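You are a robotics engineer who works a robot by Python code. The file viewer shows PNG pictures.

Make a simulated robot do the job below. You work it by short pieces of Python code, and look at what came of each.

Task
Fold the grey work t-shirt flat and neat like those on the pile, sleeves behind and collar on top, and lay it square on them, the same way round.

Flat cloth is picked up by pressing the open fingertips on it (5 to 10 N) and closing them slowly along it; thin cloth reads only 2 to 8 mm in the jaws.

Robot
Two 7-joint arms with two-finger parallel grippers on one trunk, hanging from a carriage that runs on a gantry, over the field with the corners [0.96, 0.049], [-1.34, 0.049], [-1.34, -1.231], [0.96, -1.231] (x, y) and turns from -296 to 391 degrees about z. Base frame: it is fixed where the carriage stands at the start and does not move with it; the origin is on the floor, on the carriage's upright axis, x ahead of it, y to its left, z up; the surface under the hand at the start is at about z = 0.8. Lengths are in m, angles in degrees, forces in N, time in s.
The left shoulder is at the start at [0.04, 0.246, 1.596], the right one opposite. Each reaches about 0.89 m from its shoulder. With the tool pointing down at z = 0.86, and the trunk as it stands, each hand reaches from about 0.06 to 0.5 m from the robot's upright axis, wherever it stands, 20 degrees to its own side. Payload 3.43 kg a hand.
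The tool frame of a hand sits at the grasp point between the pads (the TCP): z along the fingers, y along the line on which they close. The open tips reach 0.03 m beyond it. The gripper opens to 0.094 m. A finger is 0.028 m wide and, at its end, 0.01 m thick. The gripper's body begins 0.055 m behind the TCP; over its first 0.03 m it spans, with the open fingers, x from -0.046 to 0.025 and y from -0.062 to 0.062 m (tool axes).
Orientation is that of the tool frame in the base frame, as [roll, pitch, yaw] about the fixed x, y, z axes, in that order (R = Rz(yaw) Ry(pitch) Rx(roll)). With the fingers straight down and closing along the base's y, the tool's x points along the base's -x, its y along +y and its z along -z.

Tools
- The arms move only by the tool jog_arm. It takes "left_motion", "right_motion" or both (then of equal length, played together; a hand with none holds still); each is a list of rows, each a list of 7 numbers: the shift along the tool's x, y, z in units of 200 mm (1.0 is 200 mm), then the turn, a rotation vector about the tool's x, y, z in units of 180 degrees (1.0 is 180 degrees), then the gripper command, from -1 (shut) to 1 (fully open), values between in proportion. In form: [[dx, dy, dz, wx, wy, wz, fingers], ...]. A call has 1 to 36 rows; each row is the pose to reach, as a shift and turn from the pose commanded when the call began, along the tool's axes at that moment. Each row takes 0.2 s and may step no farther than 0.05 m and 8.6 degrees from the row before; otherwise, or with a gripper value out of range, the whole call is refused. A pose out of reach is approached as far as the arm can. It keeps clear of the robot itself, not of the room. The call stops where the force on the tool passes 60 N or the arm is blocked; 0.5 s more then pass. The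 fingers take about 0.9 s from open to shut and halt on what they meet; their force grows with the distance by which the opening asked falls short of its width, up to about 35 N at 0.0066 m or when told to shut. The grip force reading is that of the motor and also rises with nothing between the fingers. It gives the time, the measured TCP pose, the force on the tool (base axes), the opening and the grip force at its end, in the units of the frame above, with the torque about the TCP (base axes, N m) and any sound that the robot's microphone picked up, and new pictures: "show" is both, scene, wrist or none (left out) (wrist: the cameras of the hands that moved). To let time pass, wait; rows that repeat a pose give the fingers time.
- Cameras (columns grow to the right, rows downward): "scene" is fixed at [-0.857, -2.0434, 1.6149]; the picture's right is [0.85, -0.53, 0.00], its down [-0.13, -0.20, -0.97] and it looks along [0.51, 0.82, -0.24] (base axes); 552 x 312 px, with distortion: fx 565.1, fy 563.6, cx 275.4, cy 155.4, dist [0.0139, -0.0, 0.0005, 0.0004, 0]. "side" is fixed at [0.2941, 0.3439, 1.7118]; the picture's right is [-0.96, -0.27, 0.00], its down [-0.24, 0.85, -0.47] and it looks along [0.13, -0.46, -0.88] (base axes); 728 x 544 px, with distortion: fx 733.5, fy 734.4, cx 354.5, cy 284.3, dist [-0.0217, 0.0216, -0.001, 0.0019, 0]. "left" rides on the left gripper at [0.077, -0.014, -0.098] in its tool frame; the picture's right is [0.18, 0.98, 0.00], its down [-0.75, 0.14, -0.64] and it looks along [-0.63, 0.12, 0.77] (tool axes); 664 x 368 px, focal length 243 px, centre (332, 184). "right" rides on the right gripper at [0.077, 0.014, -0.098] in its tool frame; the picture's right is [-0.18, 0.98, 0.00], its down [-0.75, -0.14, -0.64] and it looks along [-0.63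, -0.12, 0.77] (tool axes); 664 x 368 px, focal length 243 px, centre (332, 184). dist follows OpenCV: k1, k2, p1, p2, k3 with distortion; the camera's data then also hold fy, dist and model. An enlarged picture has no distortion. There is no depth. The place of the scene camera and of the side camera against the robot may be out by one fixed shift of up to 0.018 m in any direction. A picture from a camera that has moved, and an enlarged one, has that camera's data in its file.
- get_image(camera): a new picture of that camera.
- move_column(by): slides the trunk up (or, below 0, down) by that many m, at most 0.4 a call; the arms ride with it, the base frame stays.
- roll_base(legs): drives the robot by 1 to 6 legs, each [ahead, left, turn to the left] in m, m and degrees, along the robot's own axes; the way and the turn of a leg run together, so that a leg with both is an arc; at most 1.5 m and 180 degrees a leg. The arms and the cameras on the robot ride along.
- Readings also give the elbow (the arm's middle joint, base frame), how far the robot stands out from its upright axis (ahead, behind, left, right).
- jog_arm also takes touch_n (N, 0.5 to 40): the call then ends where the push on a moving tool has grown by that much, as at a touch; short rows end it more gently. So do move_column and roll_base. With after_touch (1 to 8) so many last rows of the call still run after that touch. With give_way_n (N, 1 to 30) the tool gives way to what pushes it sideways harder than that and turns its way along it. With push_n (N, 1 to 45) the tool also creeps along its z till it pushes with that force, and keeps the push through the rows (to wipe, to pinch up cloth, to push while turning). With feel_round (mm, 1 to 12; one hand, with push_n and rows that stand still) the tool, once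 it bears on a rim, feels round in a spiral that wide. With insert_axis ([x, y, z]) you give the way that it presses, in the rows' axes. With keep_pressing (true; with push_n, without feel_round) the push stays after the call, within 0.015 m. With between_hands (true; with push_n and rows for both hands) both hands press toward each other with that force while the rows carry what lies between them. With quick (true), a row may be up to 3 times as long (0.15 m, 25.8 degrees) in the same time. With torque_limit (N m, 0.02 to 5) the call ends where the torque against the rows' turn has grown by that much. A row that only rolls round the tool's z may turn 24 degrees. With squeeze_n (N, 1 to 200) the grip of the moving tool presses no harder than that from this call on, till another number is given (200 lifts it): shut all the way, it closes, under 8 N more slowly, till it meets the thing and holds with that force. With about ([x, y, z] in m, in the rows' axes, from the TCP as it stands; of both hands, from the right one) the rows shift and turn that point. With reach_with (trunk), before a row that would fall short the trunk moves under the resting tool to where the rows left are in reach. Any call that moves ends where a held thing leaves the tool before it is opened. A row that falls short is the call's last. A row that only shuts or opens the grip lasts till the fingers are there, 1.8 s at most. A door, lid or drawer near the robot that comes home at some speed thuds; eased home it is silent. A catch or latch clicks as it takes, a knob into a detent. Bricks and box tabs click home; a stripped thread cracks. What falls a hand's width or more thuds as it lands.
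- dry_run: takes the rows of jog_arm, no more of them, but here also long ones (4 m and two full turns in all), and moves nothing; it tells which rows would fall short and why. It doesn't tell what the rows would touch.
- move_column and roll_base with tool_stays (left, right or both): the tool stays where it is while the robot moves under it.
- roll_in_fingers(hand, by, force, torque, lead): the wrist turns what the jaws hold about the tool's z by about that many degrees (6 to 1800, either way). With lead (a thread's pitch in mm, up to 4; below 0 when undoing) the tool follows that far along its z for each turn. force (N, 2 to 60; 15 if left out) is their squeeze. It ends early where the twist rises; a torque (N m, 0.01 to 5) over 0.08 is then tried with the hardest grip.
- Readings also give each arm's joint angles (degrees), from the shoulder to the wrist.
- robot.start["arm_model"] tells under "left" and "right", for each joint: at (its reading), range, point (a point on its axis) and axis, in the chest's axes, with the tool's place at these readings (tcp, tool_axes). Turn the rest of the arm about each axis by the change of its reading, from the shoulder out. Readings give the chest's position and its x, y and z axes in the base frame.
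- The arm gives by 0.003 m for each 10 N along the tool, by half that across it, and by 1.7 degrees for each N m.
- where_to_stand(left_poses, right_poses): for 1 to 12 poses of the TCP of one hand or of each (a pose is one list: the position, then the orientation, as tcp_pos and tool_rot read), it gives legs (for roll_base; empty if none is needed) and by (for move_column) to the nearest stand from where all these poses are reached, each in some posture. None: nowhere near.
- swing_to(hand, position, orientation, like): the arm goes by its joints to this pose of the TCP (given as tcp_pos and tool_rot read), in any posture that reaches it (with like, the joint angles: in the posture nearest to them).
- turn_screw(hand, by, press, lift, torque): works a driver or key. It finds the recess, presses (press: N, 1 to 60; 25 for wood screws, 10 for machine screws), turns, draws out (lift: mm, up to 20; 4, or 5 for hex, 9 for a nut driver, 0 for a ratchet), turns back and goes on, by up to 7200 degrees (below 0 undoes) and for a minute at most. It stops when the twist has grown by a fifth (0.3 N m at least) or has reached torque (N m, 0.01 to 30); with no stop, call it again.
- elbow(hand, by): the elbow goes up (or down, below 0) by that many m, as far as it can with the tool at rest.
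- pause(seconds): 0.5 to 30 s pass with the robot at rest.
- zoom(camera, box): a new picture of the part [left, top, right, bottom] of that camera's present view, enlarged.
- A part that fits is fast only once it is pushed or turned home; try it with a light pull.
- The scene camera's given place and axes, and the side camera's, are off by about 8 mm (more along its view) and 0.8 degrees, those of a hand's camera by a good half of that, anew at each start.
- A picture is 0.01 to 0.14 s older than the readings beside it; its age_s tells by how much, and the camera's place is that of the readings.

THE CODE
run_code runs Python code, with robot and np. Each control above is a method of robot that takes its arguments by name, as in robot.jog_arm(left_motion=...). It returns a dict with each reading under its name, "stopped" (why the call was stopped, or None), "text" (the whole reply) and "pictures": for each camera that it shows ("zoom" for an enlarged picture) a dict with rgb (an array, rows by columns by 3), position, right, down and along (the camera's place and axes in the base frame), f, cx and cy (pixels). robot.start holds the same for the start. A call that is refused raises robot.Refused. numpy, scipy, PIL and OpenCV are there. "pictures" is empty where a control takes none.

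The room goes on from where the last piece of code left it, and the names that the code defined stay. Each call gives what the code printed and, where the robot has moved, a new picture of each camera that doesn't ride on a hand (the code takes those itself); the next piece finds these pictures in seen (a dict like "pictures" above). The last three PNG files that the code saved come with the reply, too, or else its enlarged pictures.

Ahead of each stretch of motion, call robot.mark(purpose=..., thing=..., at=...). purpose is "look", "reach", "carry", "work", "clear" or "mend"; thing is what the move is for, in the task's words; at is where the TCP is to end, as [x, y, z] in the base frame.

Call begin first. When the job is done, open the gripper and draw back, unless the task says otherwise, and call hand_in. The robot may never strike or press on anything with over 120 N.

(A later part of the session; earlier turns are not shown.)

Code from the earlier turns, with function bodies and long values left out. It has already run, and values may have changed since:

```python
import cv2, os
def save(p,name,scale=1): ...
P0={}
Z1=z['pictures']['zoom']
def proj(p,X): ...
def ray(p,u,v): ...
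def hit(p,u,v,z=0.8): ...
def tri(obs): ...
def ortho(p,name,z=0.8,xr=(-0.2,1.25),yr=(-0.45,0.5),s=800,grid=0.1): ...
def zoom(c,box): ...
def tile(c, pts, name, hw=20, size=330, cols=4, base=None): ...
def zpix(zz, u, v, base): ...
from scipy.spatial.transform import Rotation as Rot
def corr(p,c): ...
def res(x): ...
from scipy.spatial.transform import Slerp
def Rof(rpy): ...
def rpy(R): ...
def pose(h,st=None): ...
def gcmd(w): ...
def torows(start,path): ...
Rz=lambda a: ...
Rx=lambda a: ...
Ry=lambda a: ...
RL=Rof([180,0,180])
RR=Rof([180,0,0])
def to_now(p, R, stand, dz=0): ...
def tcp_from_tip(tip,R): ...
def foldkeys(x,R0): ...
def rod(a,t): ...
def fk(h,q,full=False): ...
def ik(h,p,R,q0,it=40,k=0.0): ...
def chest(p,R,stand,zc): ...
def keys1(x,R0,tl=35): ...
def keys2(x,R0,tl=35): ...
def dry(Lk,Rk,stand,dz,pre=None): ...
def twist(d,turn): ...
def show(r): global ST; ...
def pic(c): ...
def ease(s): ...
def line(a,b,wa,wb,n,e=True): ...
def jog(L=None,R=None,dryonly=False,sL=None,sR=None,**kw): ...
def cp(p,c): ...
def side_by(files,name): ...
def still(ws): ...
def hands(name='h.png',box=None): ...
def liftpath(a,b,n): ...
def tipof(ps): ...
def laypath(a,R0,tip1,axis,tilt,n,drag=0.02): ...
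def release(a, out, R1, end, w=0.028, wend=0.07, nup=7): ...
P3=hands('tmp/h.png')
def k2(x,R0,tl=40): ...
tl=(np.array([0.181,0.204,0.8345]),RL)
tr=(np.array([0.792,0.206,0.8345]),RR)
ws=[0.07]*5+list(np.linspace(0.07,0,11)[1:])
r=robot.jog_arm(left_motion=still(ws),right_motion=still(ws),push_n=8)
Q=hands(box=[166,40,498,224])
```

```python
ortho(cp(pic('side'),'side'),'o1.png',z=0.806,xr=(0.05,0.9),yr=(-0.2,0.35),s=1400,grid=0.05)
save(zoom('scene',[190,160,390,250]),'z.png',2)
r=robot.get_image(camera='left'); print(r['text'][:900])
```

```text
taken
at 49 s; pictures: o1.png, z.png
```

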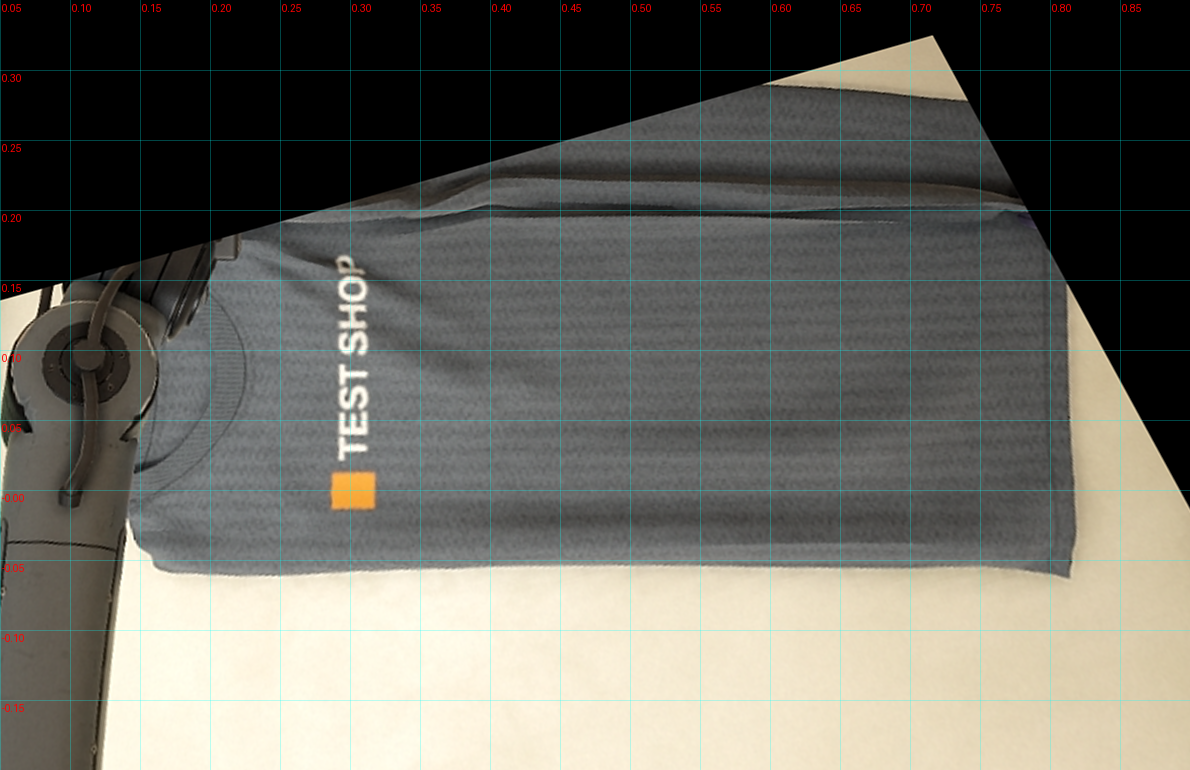

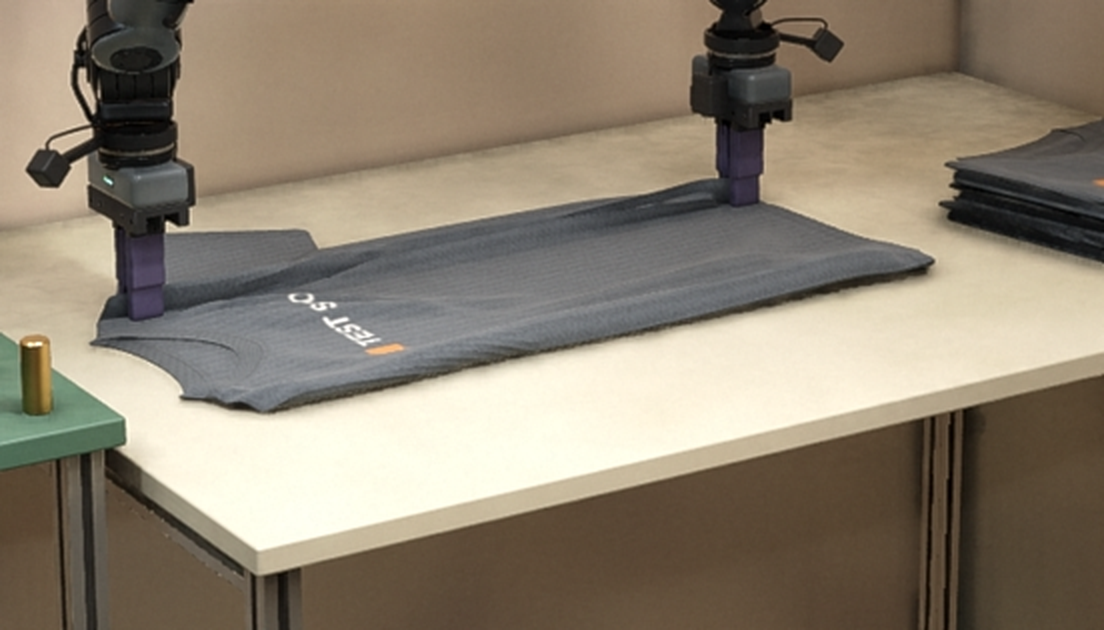

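```python
robot.mark(purpose='work',thing='grey work t-shirt',at=[0.179,0.0,1.055])
r=robot.jog_arm(left_motion=still([0,0]),right_motion=still([0,0])); show(r)
if min(r['left_finger_force'],r['right_finger_force'])>20:
    tl=(np.array([0.179,0.0,1.055]),RL); tr=(np.array([0.795,0.001,1.055]),RR)
    jog(liftpath(pose('left'),tl,16),liftpath(pose('right'),tr,16))
    Q=hands()
    save(zoom('scene',[190,100,400,250]),'z.png',2)
```

```text
t 49.3 stopped None base [0.4894, -0.03, 88.7] chest z 1.596
  left [0.181, 0.206, 0.8325] [-179.7, 0.1, 179.7] F [-0.1, -3.3, 8.6] open 0.0067 grip 4.9 q [-17.3, 13.3, -3.8, 69.5, -18.3, -49.8, -67.3]
  right [0.792, 0.2067, 0.8328] [-179.7, 0.1, 0.2] F [-0.2, 0.5, 8.2] open 0.007 grip 4.0 q [-11.7, 22.9, -20.9, 68.2, -23.8, -45.5, -47.7]
at 49 s; pictures: scene, side
```

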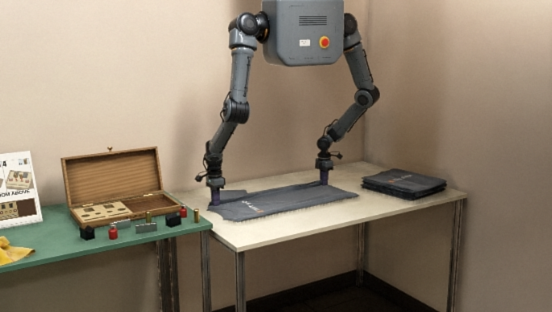

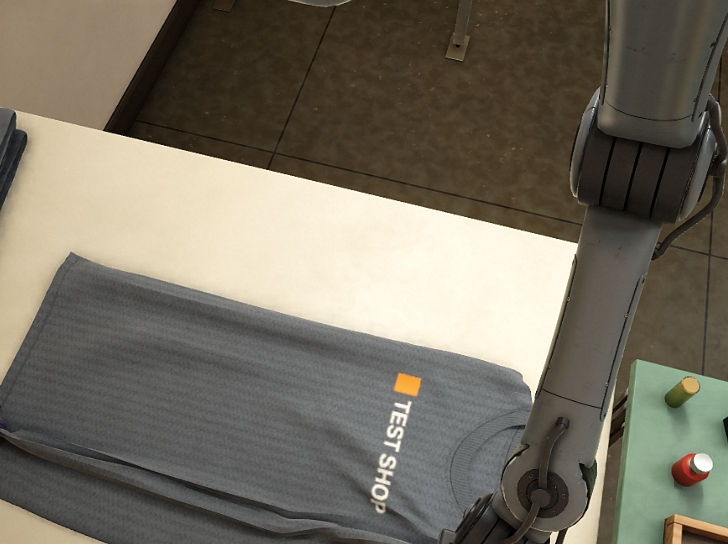

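```python
print(r['text'])
r=robot.pause(seconds=0.6); show(r)
```

```text
clock: 49.3
left_tcp_pos: [0.181, 0.206, 0.8325]
left_tool_rot: [-179.7, 0.1, 179.7]
left_force: [-0.1, -3.3, 8.6]
left_mean force: [-0.12, -3.26, 8.52]
left_torque: [0.22, -0.26, 0.1]
left_opening: 0.0067
left_finger_force: 4.9
left_joint angles: [-17.3, 13.3, -3.8, 69.5, -18.3, -49.8, -67.3]
left_elbow: [0.166, -0.052, 1.272]
right_tcp_pos: [0.792, 0.2067, 0.8328]
right_tool_rot: [-179.7, 0.1, 0.2]
right_force: [-0.2, 0.5, 8.2]
right_mean force: [-0.27, 0.57, 8.04]
right_torque: [0.05, 0.04, 0.06]
right_opening: 0.007
right_finger_force: 4.0
right_joint angles: [-11.7, 22.9, -20.9, 68.2, -23.8, -45.5, -47.7]
right_elbow: [0.856, -0.034, 1.28]
left joints allow a turn about the tool's z of: [220.0, -100.0]
right joints allow a turn about the tool's z of: [140.0, -220.0]
trunk travel left (down, up): [-0.749, 0.032]
robot x, y, heading: [0.4894, -0.03, 88.7]
stands out: [0.3, 0.1, 0.42, 0.44]
chest position: [0.4887, -0.0303, 1.596]
chest axes: [[0.0219, 0.9998, 0.0001], [-0.9998, 0.0219, 0.0001], [0.0001, -0.0001, 1.0]]
t 49.9 stopped None base [0.4894, -0.03, 88.7] chest z 1.596
  left [0.181, 0.2061, 0.8325] [-179.7, 0.1, 179.7] F [-0.2, -3.3, 8.5] open 0.0067 grip 5.5 q [-17.3, 13.3, -3.8, 69.5, -18.3, -49.8, -67.3]
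  right [0.792, 0.2067, 0.8328] [-179.7, 0.1, 0.2] F [-0.2, 0.7, 8.1] open 0.007 grip 4.0 q [-11.7, 22.9, -20.9, 68.2, -23.8, -45.5, -47.7]
at 50 s; pictures: scene, side
```

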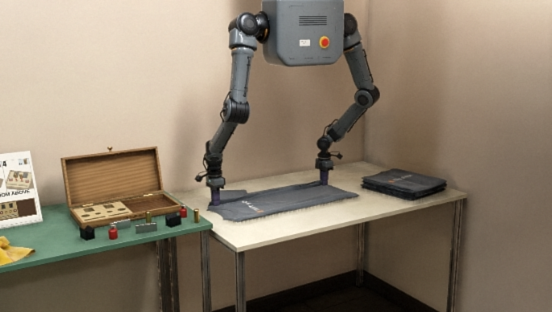

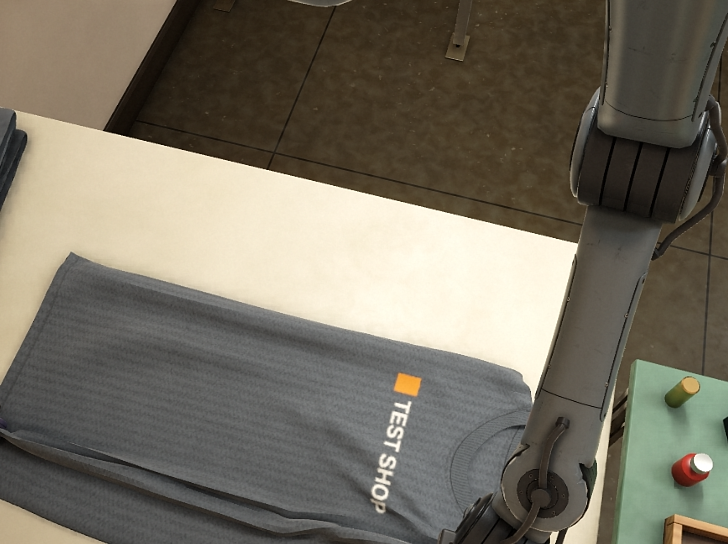

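```python
robot.mark(purpose='mend',thing='grey work t-shirt',at=[0.181,0.206,0.8325])
ws=[0.012,0,0,0]
r=robot.jog_arm(left_motion=still(ws),right_motion=still(ws)); show(r)
Q=hands(box=[166,40,498,224])
```

```text
t 57.4 stopped None base [0.4894, -0.03, 88.7] chest z 1.596
  left [0.1813, 0.2068, 0.8336] [-179.8, 0.1, 179.7] F [-0.4, -1.1, 0.8] open 0.0046 grip 34.6 q [-17.4, 13.4, -3.8, 69.8, -18.3, -50.0, -67.1]
  right [0.7918, 0.206, 0.8338] [-179.7, 0.2, 0.3] F [1.0, 1.3, 0.6] open 0.0048 grip 35.3 q [-11.9, 23.0, -20.8, 68.5, -24.1, -45.6, -47.6]
at 57 s; pictures: scene, side, h.png
```

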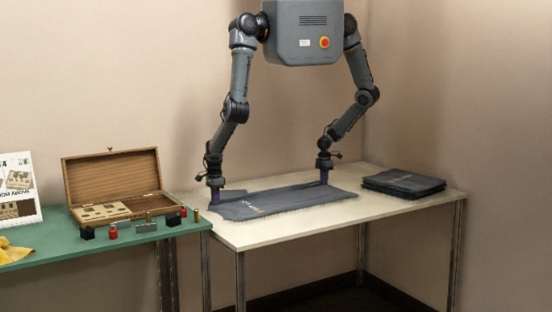

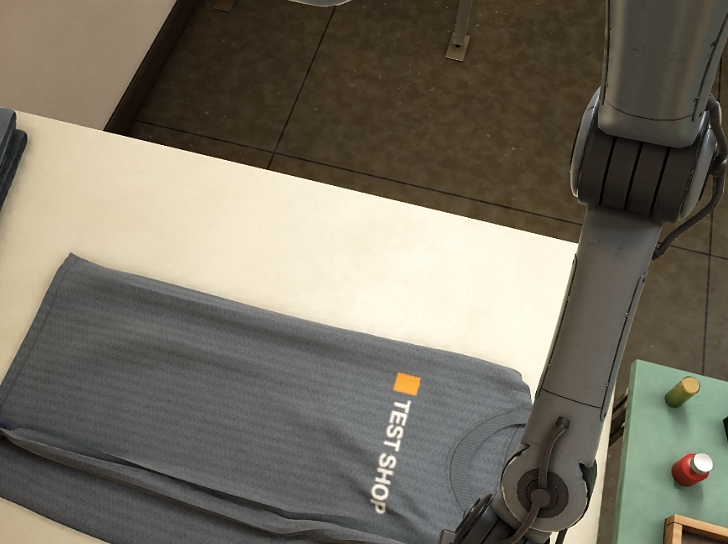

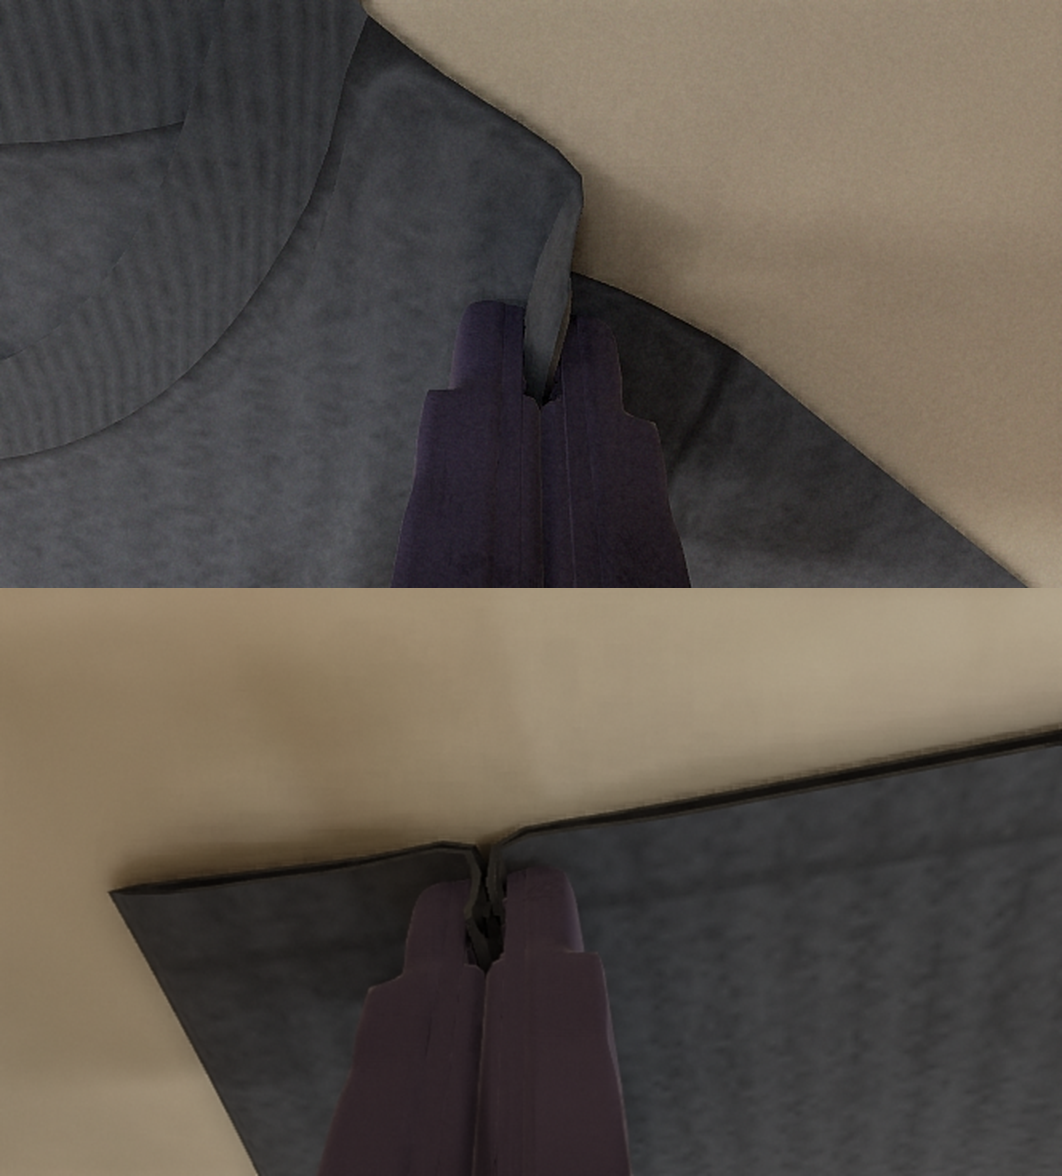

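```python
robot.mark(purpose='work',thing='grey work t-shirt',at=[0.179,0.0,1.055])
tl=(np.array([0.179,0.0,1.056]),RL); tr=(np.array([0.795,0.001,1.056]),RR)
jog(liftpath(pose('left'),tl,16),liftpath(pose('right'),tr,16))
Q=hands()
save(zoom('scene',[190,100,400,250]),'z.png',2)
```

```text
t 61.0 stopped None base [0.4894, -0.03, 88.7] chest z 1.5957
  left [0.1797, -0.004, 1.0516] [179.8, -0.1, -179.8] F [0.1, -0.9, -0.2] open 0.0046 grip 35.0 q [-66.3, -9.1, 23.2, 127.9, -34.2, -57.7, -76.4]
  right [0.793, 0.0018, 1.0542] [179.7, 0.1, -0.2] F [0.2, 1.3, -0.7] open 0.0046 grip 35.2 q [-66.3, 48.5, -7.7, 129.2, -17.8, -53.8, -28.4]
  >> ["left joints allow a turn about the tool's z of: [100.0, -10.0]", "right joints allow a turn about the tool's z of: [200.0, -160.0]"]
at 62 s; pictures: scene, side, h.png, z.png
```

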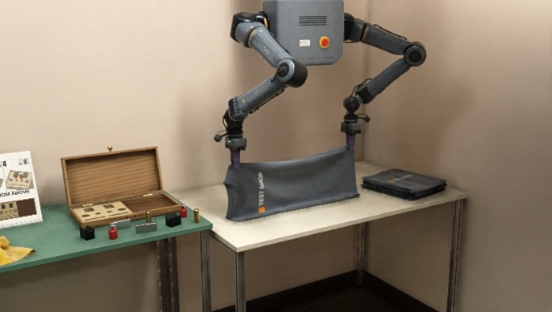

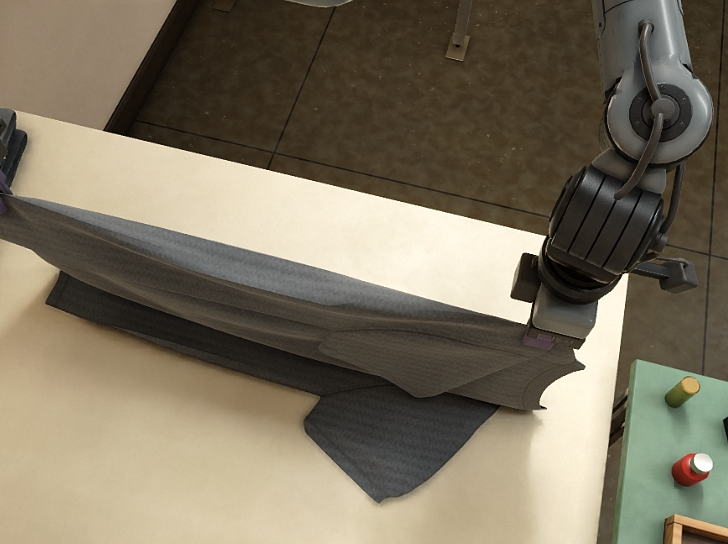

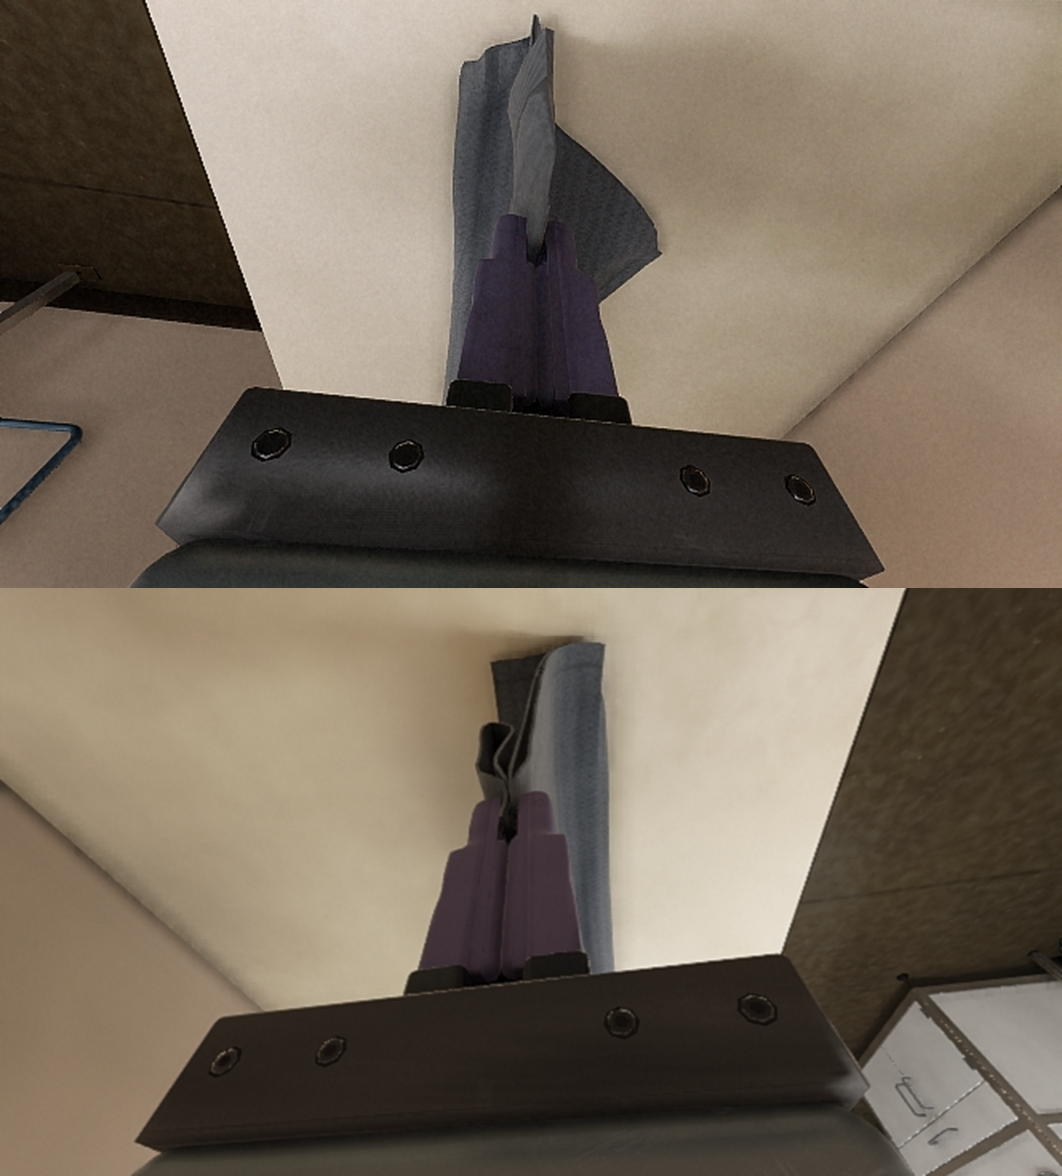

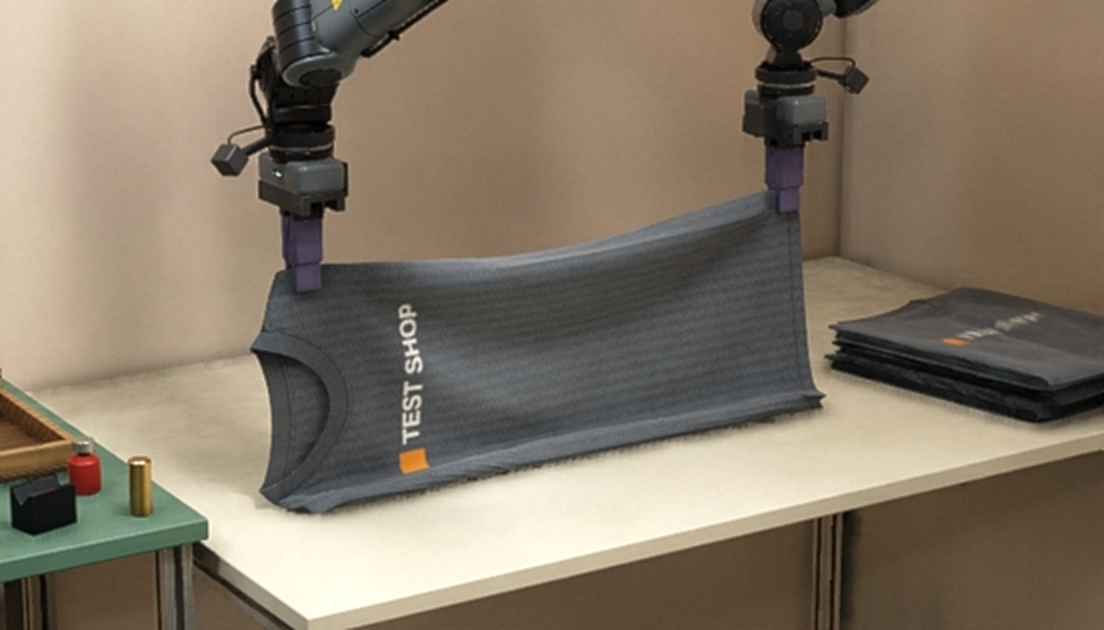

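```python
zs=zoom('side',[290,290,560,510]); save(zs,'z1.png',1.5)
save(zoom('left',[260,0,440,200]),'z2.png',1.5)
sd=cp(pic('side'),'side')
for y in (0.0,0.01,0.02,0.03):
    o,d=ray(sd,425,397); print(y,(o+d*(y-o[1])/d[1]).round(3))
print(hit(sd,381,503,0.803),hit(sd,45,304,0.803),hit(sd,320,397,0.803))
```

```text
0.0 [0.275 0.    0.778]
0.01 [0.276 0.01  0.804]
0.02 [0.276 0.02  0.831]
0.03 [0.276 0.03  0.857]
[0.2965 0.1558 0.803 ] [0.8114 0.023  0.803 ] [0.4066 0.0469 0.803 ]
at 62 s; pictures: z1.png, z2.png
```

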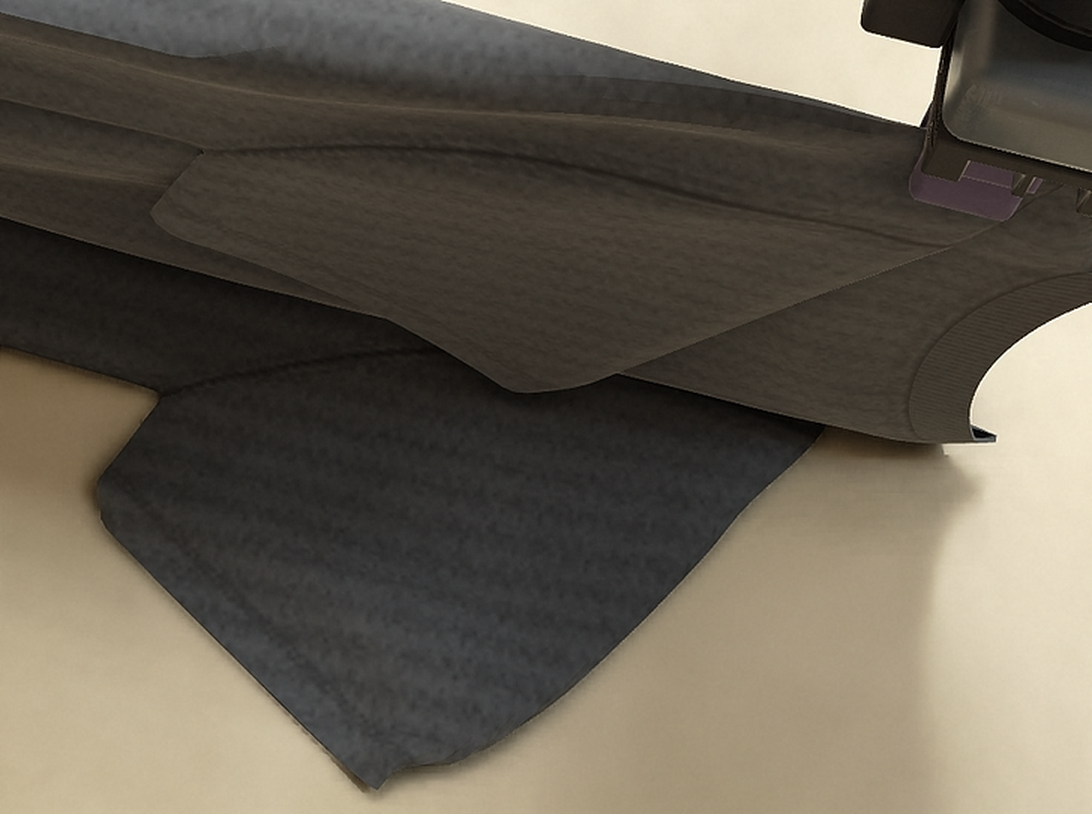

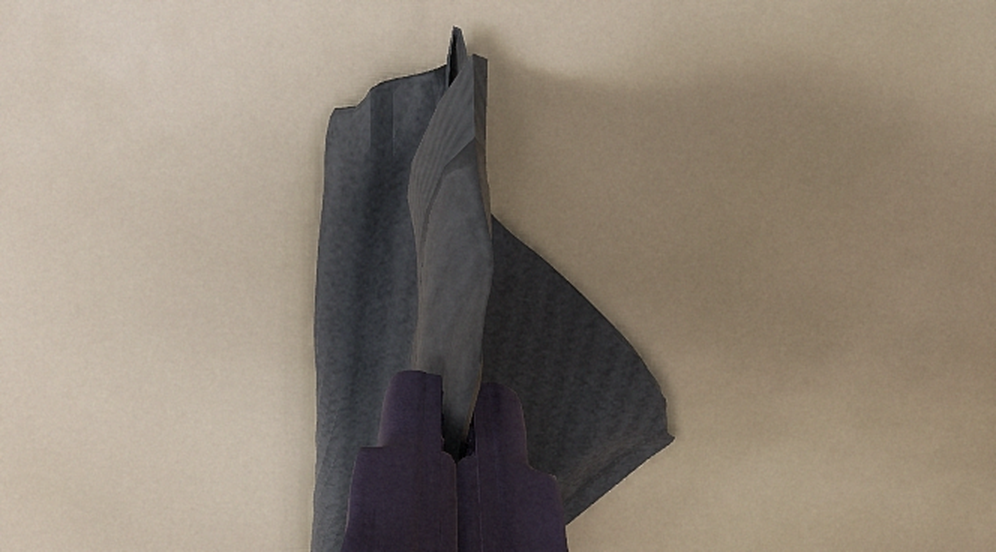

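```python
def laypath(a,R0,tip1,axis,tilt,n,drag=0.01,lead=0.0,side=None):
    t0=tipof(a); tip1=np.array(tip1,float); d=tip1-t0; hd=d.copy(); hd[2]=0
    sd_=np.zeros(3)
    if side is not None: sd_=np.array(side,float)*(hd@np.array(side,float)); hd=hd-sd_
    Lh=np.linalg.norm(hd); u=hd/Lh; out=[]
    for i in range(1,n+1):
        s=i/n; s=0.5*s+0.5*ease(s)
        h=s*Lh; f=np.clip((h-lead)/(Lh-drag-lead),0,1)
        tip=t0+u*h+sd_*min(1,i/2); tip[2]=t0[2]+d[2]*f
        R=Rot.from_rotvec(np.radians(tilt*ease(min(1,max(0,(s-0.15)/0.75))))*np.array(axis,float))*R0
        out.append((tcp_from_tip(tip,R),R,0))
    return out
L=laypath(pose('left'),RL,[0.178,0.223,0.816],[1,0,0],-35,22,lead=0.008,side=[1,0,0]); R=laypath(pose('right'),RR,[0.796,0.224,0.816],[1,0,0],-35,22,lead=0.008,side=[1,0,0])
t=jog(L,R,dryonly=True)
if 'every row' in t:
    robot.mark(purpose='work',thing='grey work t-shirt',at=list(map(float,L[-1][0])))
    jog(L,R)
    Q=hands()
    save(zoom('scene',[190,130,400,250]),'z.png',2)
```

```text
every row is in reach
t 67.0 stopped None base [0.4894, -0.03, 88.7] chest z 1.5959
  left [0.1782, 0.2402, 0.8406] [-145.2, -0.1, -179.9] F [1.2, -2.5, 1.2] open 0.0043 grip 35.6 q [13.5, 7.6, 2.8, 30.0, -18.1, -78.1, -78.6]
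  right [0.7976, 0.2412, 0.8401] [145.1, -0.3, -0.1] F [-0.4, -1.5, 0.1] open 0.0046 grip 34.9 q [26.1, 8.0, -8.3, 8.6, -27.0, -67.0, -68.6]
  >> ["left joints allow a turn about the tool's z of: [110.0, -300.0]", "right joints allow a turn about the tool's z of: [240.0, -100.0]"]
at 67 s; pictures: scene, side, h.png, z.png
```

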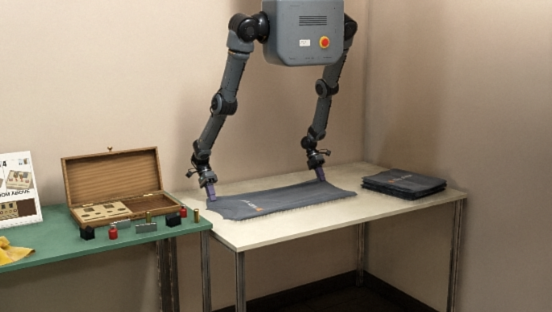

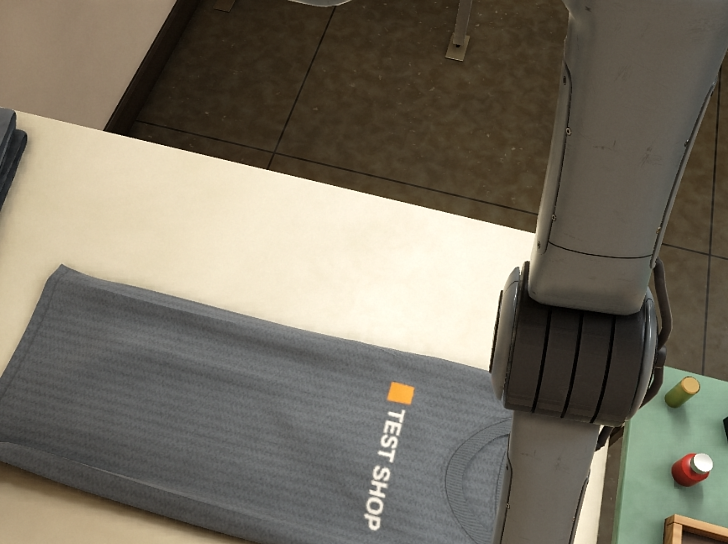

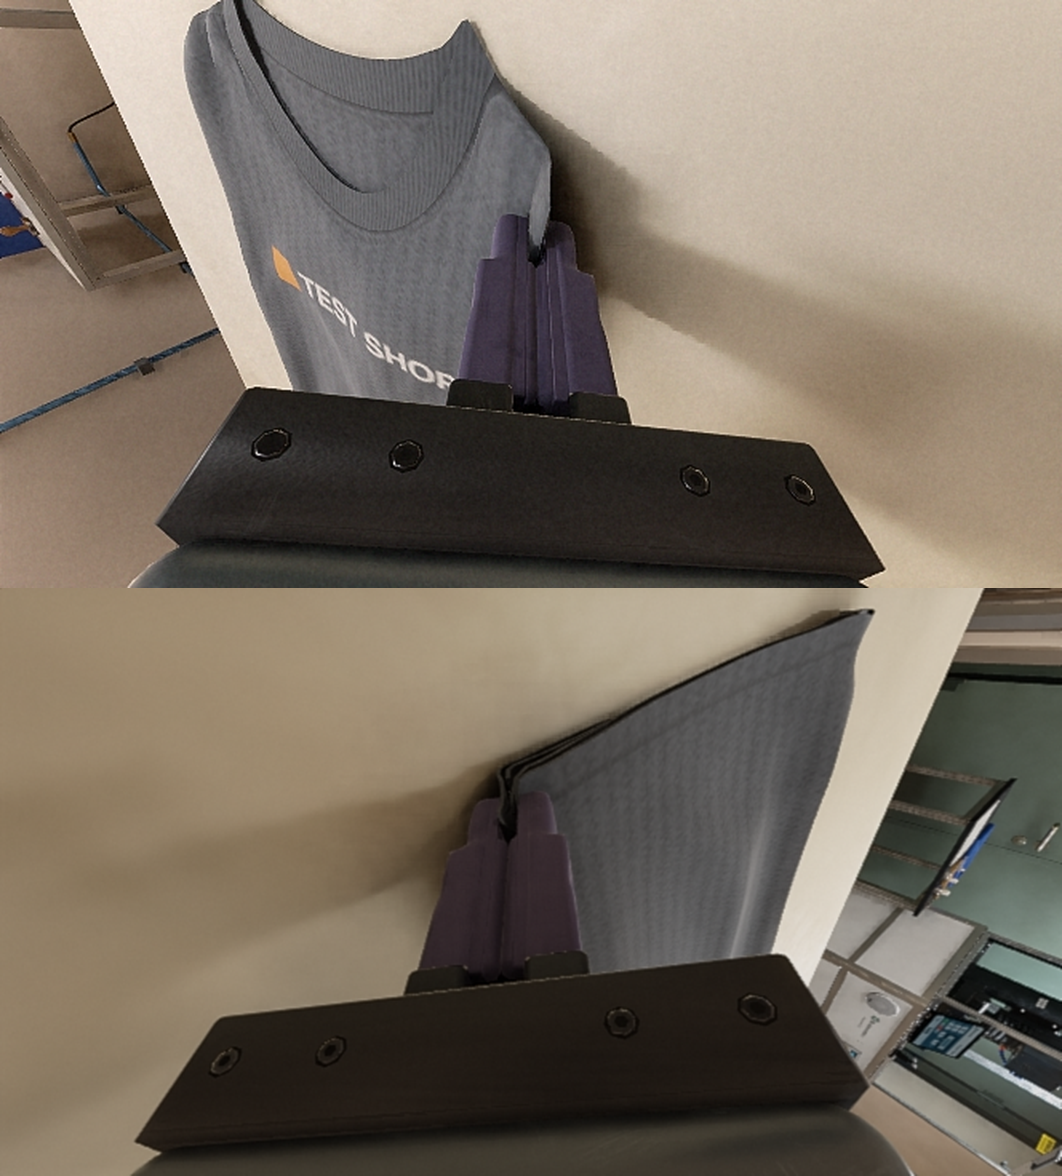

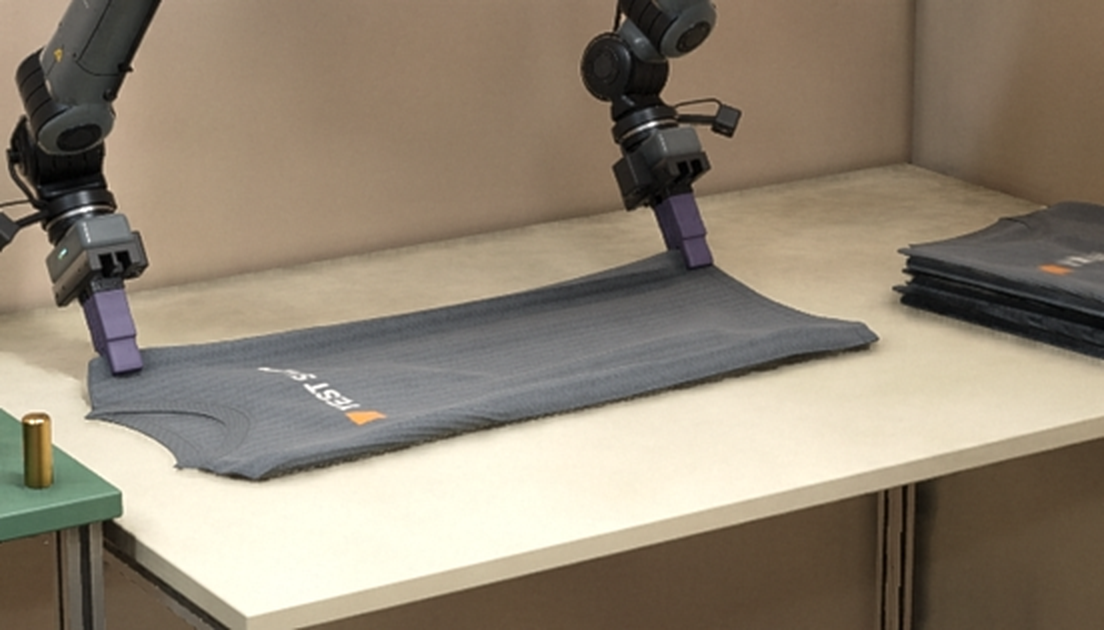

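```python
zp=cp(zoom('scene',[355,155,455,211]),'scene')
Z1c=cp(Z1,'scene')
print('bottom outline on the table')
for n,uv in dict(farleft=(72,372),left=(330,450),nearleft=(625,520),near=(850,452),nearright=(998,392)).items(): print(n,hit(Z1c,uv[0]/2,uv[1]/2,0.803).round(3))
for z in (0.852,0.858,0.864):
    print(z,{n:hit(Z1c,uv[0]/2,uv[1]/2,z).round(3)[:2].tolist() for n,uv in dict(fl=(68,257),colL=(92,245),colR=(285,187),fr=(425,153),r=(750,222),nr=(1012,292),n=(850,358),nl=(650,412),l=(350,325)).items()})
ortho(cp(P0['right'],'right'),'tmp/a.png',z=0.857,xr=(0.85,1.15),yr=(-0.32,0.18),s=1400,grid=0.05)
ortho(cp(P0['left'],'left'),'tmp/b.png',z=0.857,xr=(0.85,1.3),yr=(-0.32,0.18),s=1400,grid=0.05)
ortho(cp(P0['side'],'side'),'tmp/c.png',z=0.857,xr=(0.85,1.05),yr=(-0.32,0.18),s=1400,grid=0.05)
side_by(['tmp/a.png','tmp/b.png','tmp/c.png'],'o1.png')
for f in('tmp/a.png','tmp/b.png','tmp/c.png'): os.remove(f)
ortho(cp(pic('side'),'side'),'o2.png',z=0.81,xr=(0.05,0.9),yr=(-0.2,0.35),s=1400,grid=0.05)
```

```text
bottom outline on the table
farleft [0.916 0.056 0.803]
left [ 0.934 -0.095  0.803]
nearleft [ 0.972 -0.235  0.803]
near [ 1.121 -0.217  0.803]
nearright [ 1.243 -0.189  0.803]
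0.852 {'fl': [0.924, 0.072], 'colL': [0.947, 0.081], 'colR': [1.089, 0.112], 'fr': [1.188, 0.123], 'r': [1.227, -0.051], 'nr': [1.238, -0.197], 'n': [1.102, -0.232], 'nl': [0.974, -0.243], 'l': [0.957, -0.08]}
0.858 {'fl': [0.91, 0.055], 'colL': [0.933, 0.065], 'colR': [1.074, 0.095], 'fr': [1.172, 0.106], 'r': [1.211, -0.066], 'nr': [1.222, -0.212], 'n': [1.087, -0.246], 'nl': [0.959, -0.257], 'l': [0.943, -0.095]}
0.864 {'fl': [0.897, 0.038], 'colL': [0.918, 0.048], 'colR': [1.059, 0.078], 'fr': [1.156, 0.089], 'r': [1.195, -0.082], 'nr': [1.206, -0.226], 'n': [1.071, -0.26], 'nl': [0.945, -0.271], 'l': [0.929, -0.11]}
at 67 s; pictures: o1.png, o2.png
```

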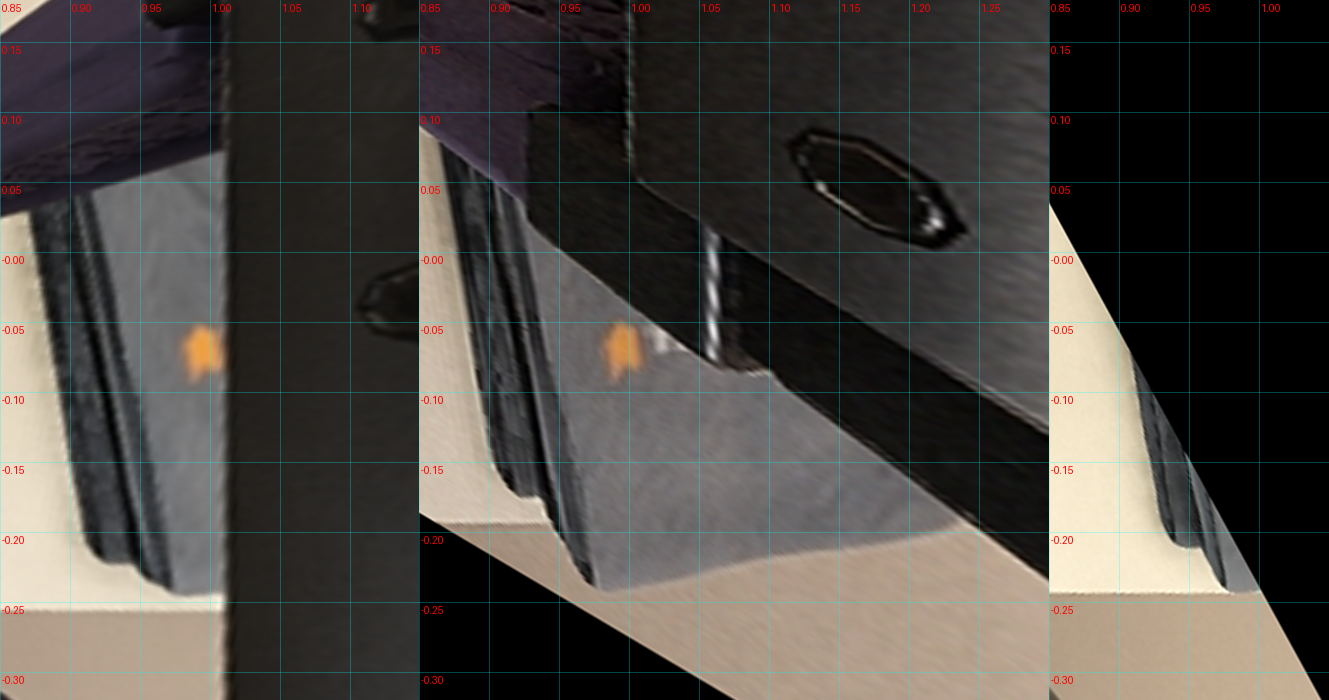

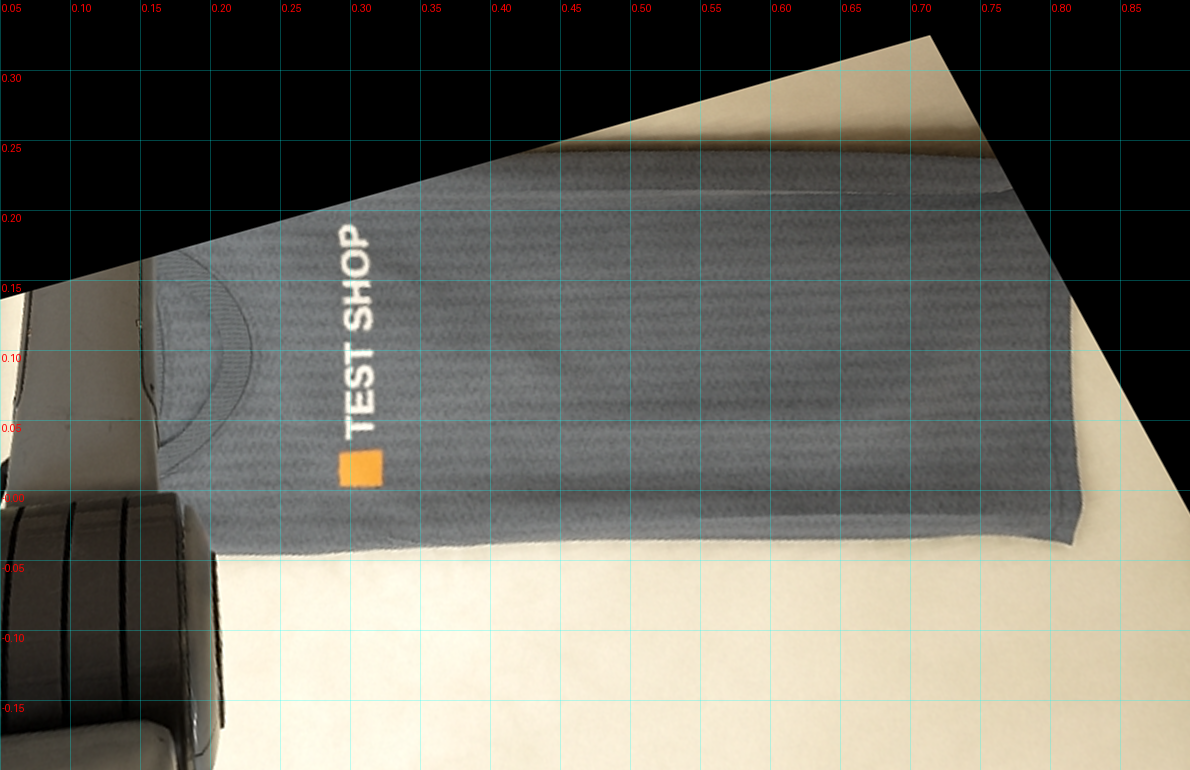

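```python
PA=9.7; U=np.array([-np.sin(np.radians(PA)),np.cos(np.radians(PA)),0]); V=np.array([U[1],-U[0],0]); PC=np.array([1.079,-0.063,0])
RP=Rof([180,0,-90]); RF=Rz(PA-90)*RP
def tiltF(t): return Rot.from_rotvec(np.radians(t)*V)*RF
print(tiltF(30).apply([0,0,1]),RF.apply([1,0,0]))
def keysP(sgn,hw=0.112,t0=20):
    K=[]
    for s,z,t in [(0.19,1.21,t0),(0.17,1.17,t0),(0.02,1.03,30),(-0.135,0.885,40),(-0.2,0.92,40),(-0.22,1.0,20)]:
        R=tiltF(t); K.append((tcp_from_tip(PC+U*s+V*sgn*hw+[0,0,z],R),R))
    return K
def keysG(y,t0=20):
    R1=Ry(t0)*RP
    return [(np.array([0.48,y,0.95]),RP),(np.array([0.48,y,0.835]),RP),(np.array([0.42,y,1.0]),RP),(tcp_from_tip([0.36,y,1.21],R1),R1)]
print((Ry(20)*RP).apply([0,0,1]))
def dry2(sg,sp,dz=0.0,t0=20):
    L=[(*to_now(p,R,sg,dz),0.07) for p,R in keysG(-0.008,t0)]+[(*to_now(p,R,sp,dz),0.07) for p,R in keysP(-1,t0=t0)]
    Rr=[(*to_now(p,R,sg,dz),0.07) for p,R in keysG(0.216,t0)]+[(*to_now(p,R,sp,dz),0.07) for p,R in keysP(1,t0=t0)]
    t=robot.dry_run(left_motion=torows(pose('left'),L),right_motion=torows(pose('right'),Rr))['text']
    return t.replace('with reach_with the robot looks for a place from which the rows are in reach','').replace('(1 is at the shoulder)','')
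for sg,sp in [((0.76,-0.05,150),(0.87,-0.45,68)),((0.80,-0.03,155),(0.92,-0.48,70)),((0.80,0.0,160),(0.92,-0.48,78)),((0.78,-0.08,145),(0.90,-0.45,60)),((0.80,0.03,165),(0.88,-0.45,85))]:
    print(sg,sp,dry2(sg,sp))
```

```text
[-0.0842  0.4929 -0.866 ] [-0.9857 -0.1685  0.    ]
[-0.342   0.     -0.9397]
(0.76, -0.05, 150) (0.87, -0.45, 68) left hand would fall short: row 4, 5, 6, 9 (row 4: the arm would meet the robot's body; short by 0.076 m and 6.0 degrees; another posture of the arm reaches the last pose; )
right hand would fall short: row 7 (row 7: the arm would meet the robot's body; short by 0.188 m and 12.0 degrees; another posture of the arm reaches the last pose; )
(0.8, -0.03, 155) (0.92, -0.48, 70) right hand would fall short: row 7 (row 7: the arm would meet the robot's body; short by 0.158 m and 10.0 degrees; another posture of the arm reaches the last pose; )
(0.8, 0.0, 160) (0.92, -0.48, 78) every row is in reach
(0.78, -0.08, 145) (0.9, -0.45, 60) left hand would fall short: row 4, 5 (row 4: the arm would meet the robot's body; short by 0.082 m and 7.0 degrees; another posture of the arm reaches the last pose; )
right hand would fall short: row 2, 5, 6, 7, 8, 9, 10 (row 2: the arm is stretched; short by 0.004 m and 0.0 degrees; another posture of the arm reaches the last pose; )
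(0.8, 0.03, 165) (0.88, -0.45, 85) left hand would fall short: row 8, 9, 10 (row 8: the arm would meet the robot's body; short by 0.029 m and 1.0 degrees; another posture of the arm reaches the last pose; )
right hand would fall short: row 7 (row 7: the arm would meet the robot's body; short by 0.125 m and 8.0 degrees; another posture of the arm reaches the last pose; )
at 67 s; pictures: scene, side
```

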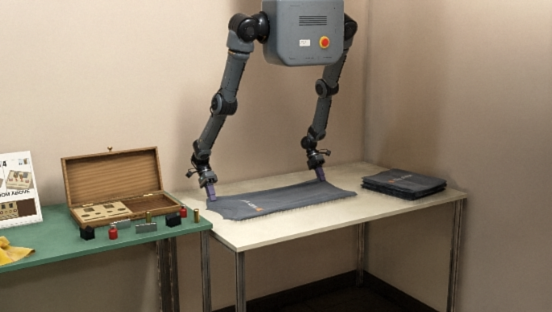

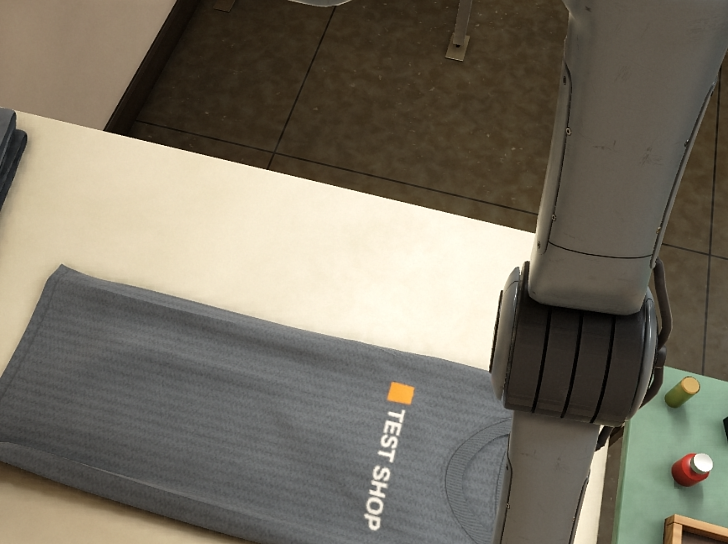

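```python
def track(h,q,p,R,n=25,wr=0.3):
    P,M=fk(h,q); sl=Slerp([0,1],Rot.concatenate([Rot.from_matrix(M),R])); e=0
    for i in range(1,n+1):
        q,e=ik(h,P+(p-P)*i/n,sl(i/n),q,it=3)
    return q,e
tests=[('left',[20.2,6.9,14.6,77.9,7.7,-99.3,-23.7],[-18.0,10.6,2.2,78.4,-20.8,-58.8,-69.9]),
('right',[34.2,-9.6,-13.9,55.0,10.1,-90.4,6.7],[-13.1,20.6,-12.1,76.3,-29.7,-54.8,-49.2]),
('left',[-12.6,11.2,-1.2,65.7,-17.8,-51.2,-70.9],[11.2,1.6,16.8,81.5,-36.7,-93.3,-69.3]),
('right',[-7.9,19.5,-16.8,64.0,-24.1,-47.4,-52.5],[16.9,3.4,15.9,73.3,-61.0,-91.7,-46.2]),
('right',[16.9,3.4,15.9,73.3,-61.0,-91.7,-46.2],[-24.2,21.3,-26.6,66.1,14.8,-0.6,-60.9]),
('right',[-11.9,23.0,-20.8,68.5,-24.1,-45.6,-47.6],[-66.3,48.5,-7.7,129.2,-17.8,-53.8,-28.4])]
for h,a,b in tests:
    P,M=fk(h,b); q,e=track(h,a,P,Rot.from_matrix(M)); print(h,q.round(1),b,fk(h,q,True)[2][3].round(3),fk(h,b,True)[2][3].round(3))
```

```text
left [-18.   10.6   2.2  78.4 -20.8 -58.8 -69.9] [-18.0, 10.6, 2.2, 78.4, -20.8, -58.8, -69.9] [-0.033  0.31  -0.326] [-0.033  0.31  -0.326]
right [-13.3  20.1 -11.4  76.4 -29.3 -55.1 -50.3] [-13.1, 20.6, -12.1, 76.3, -29.7, -54.8, -49.2] [-0.004 -0.357 -0.319] [-0.003 -0.359 -0.318]
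left [ 11.    1.6  16.4  81.8 -34.7 -93.3 -70.9] [11.2, 1.6, 16.8, 81.5, -36.7, -93.3, -69.3] [ 0.134  0.264 -0.327] [ 0.135  0.265 -0.326]
right [ 16.9   3.4  15.9  73.3 -60.9 -91.7 -46.3] [16.9, 3.4, 15.9, 73.3, -61.0, -91.7, -46.2] [ 0.167 -0.275 -0.314] [ 0.167 -0.275 -0.314]
right [-24.4  21.  -25.9  66.1  14.4  -0.5 -61.5] [-24.2, 21.3, -26.6, 66.1, 14.8, -0.6, -60.9] [-0.067 -0.355 -0.304] [-0.066 -0.356 -0.304]
right [-66.   41.5  -3.  129.2 -20.8 -54.5 -33.8] [-66.3, 48.5, -7.7, 129.2, -17.8, -53.8, -28.4] [-0.18  -0.469 -0.132] [-0.156 -0.497 -0.12 ]
at 67 s; pictures: none, as the robot has not moved
```

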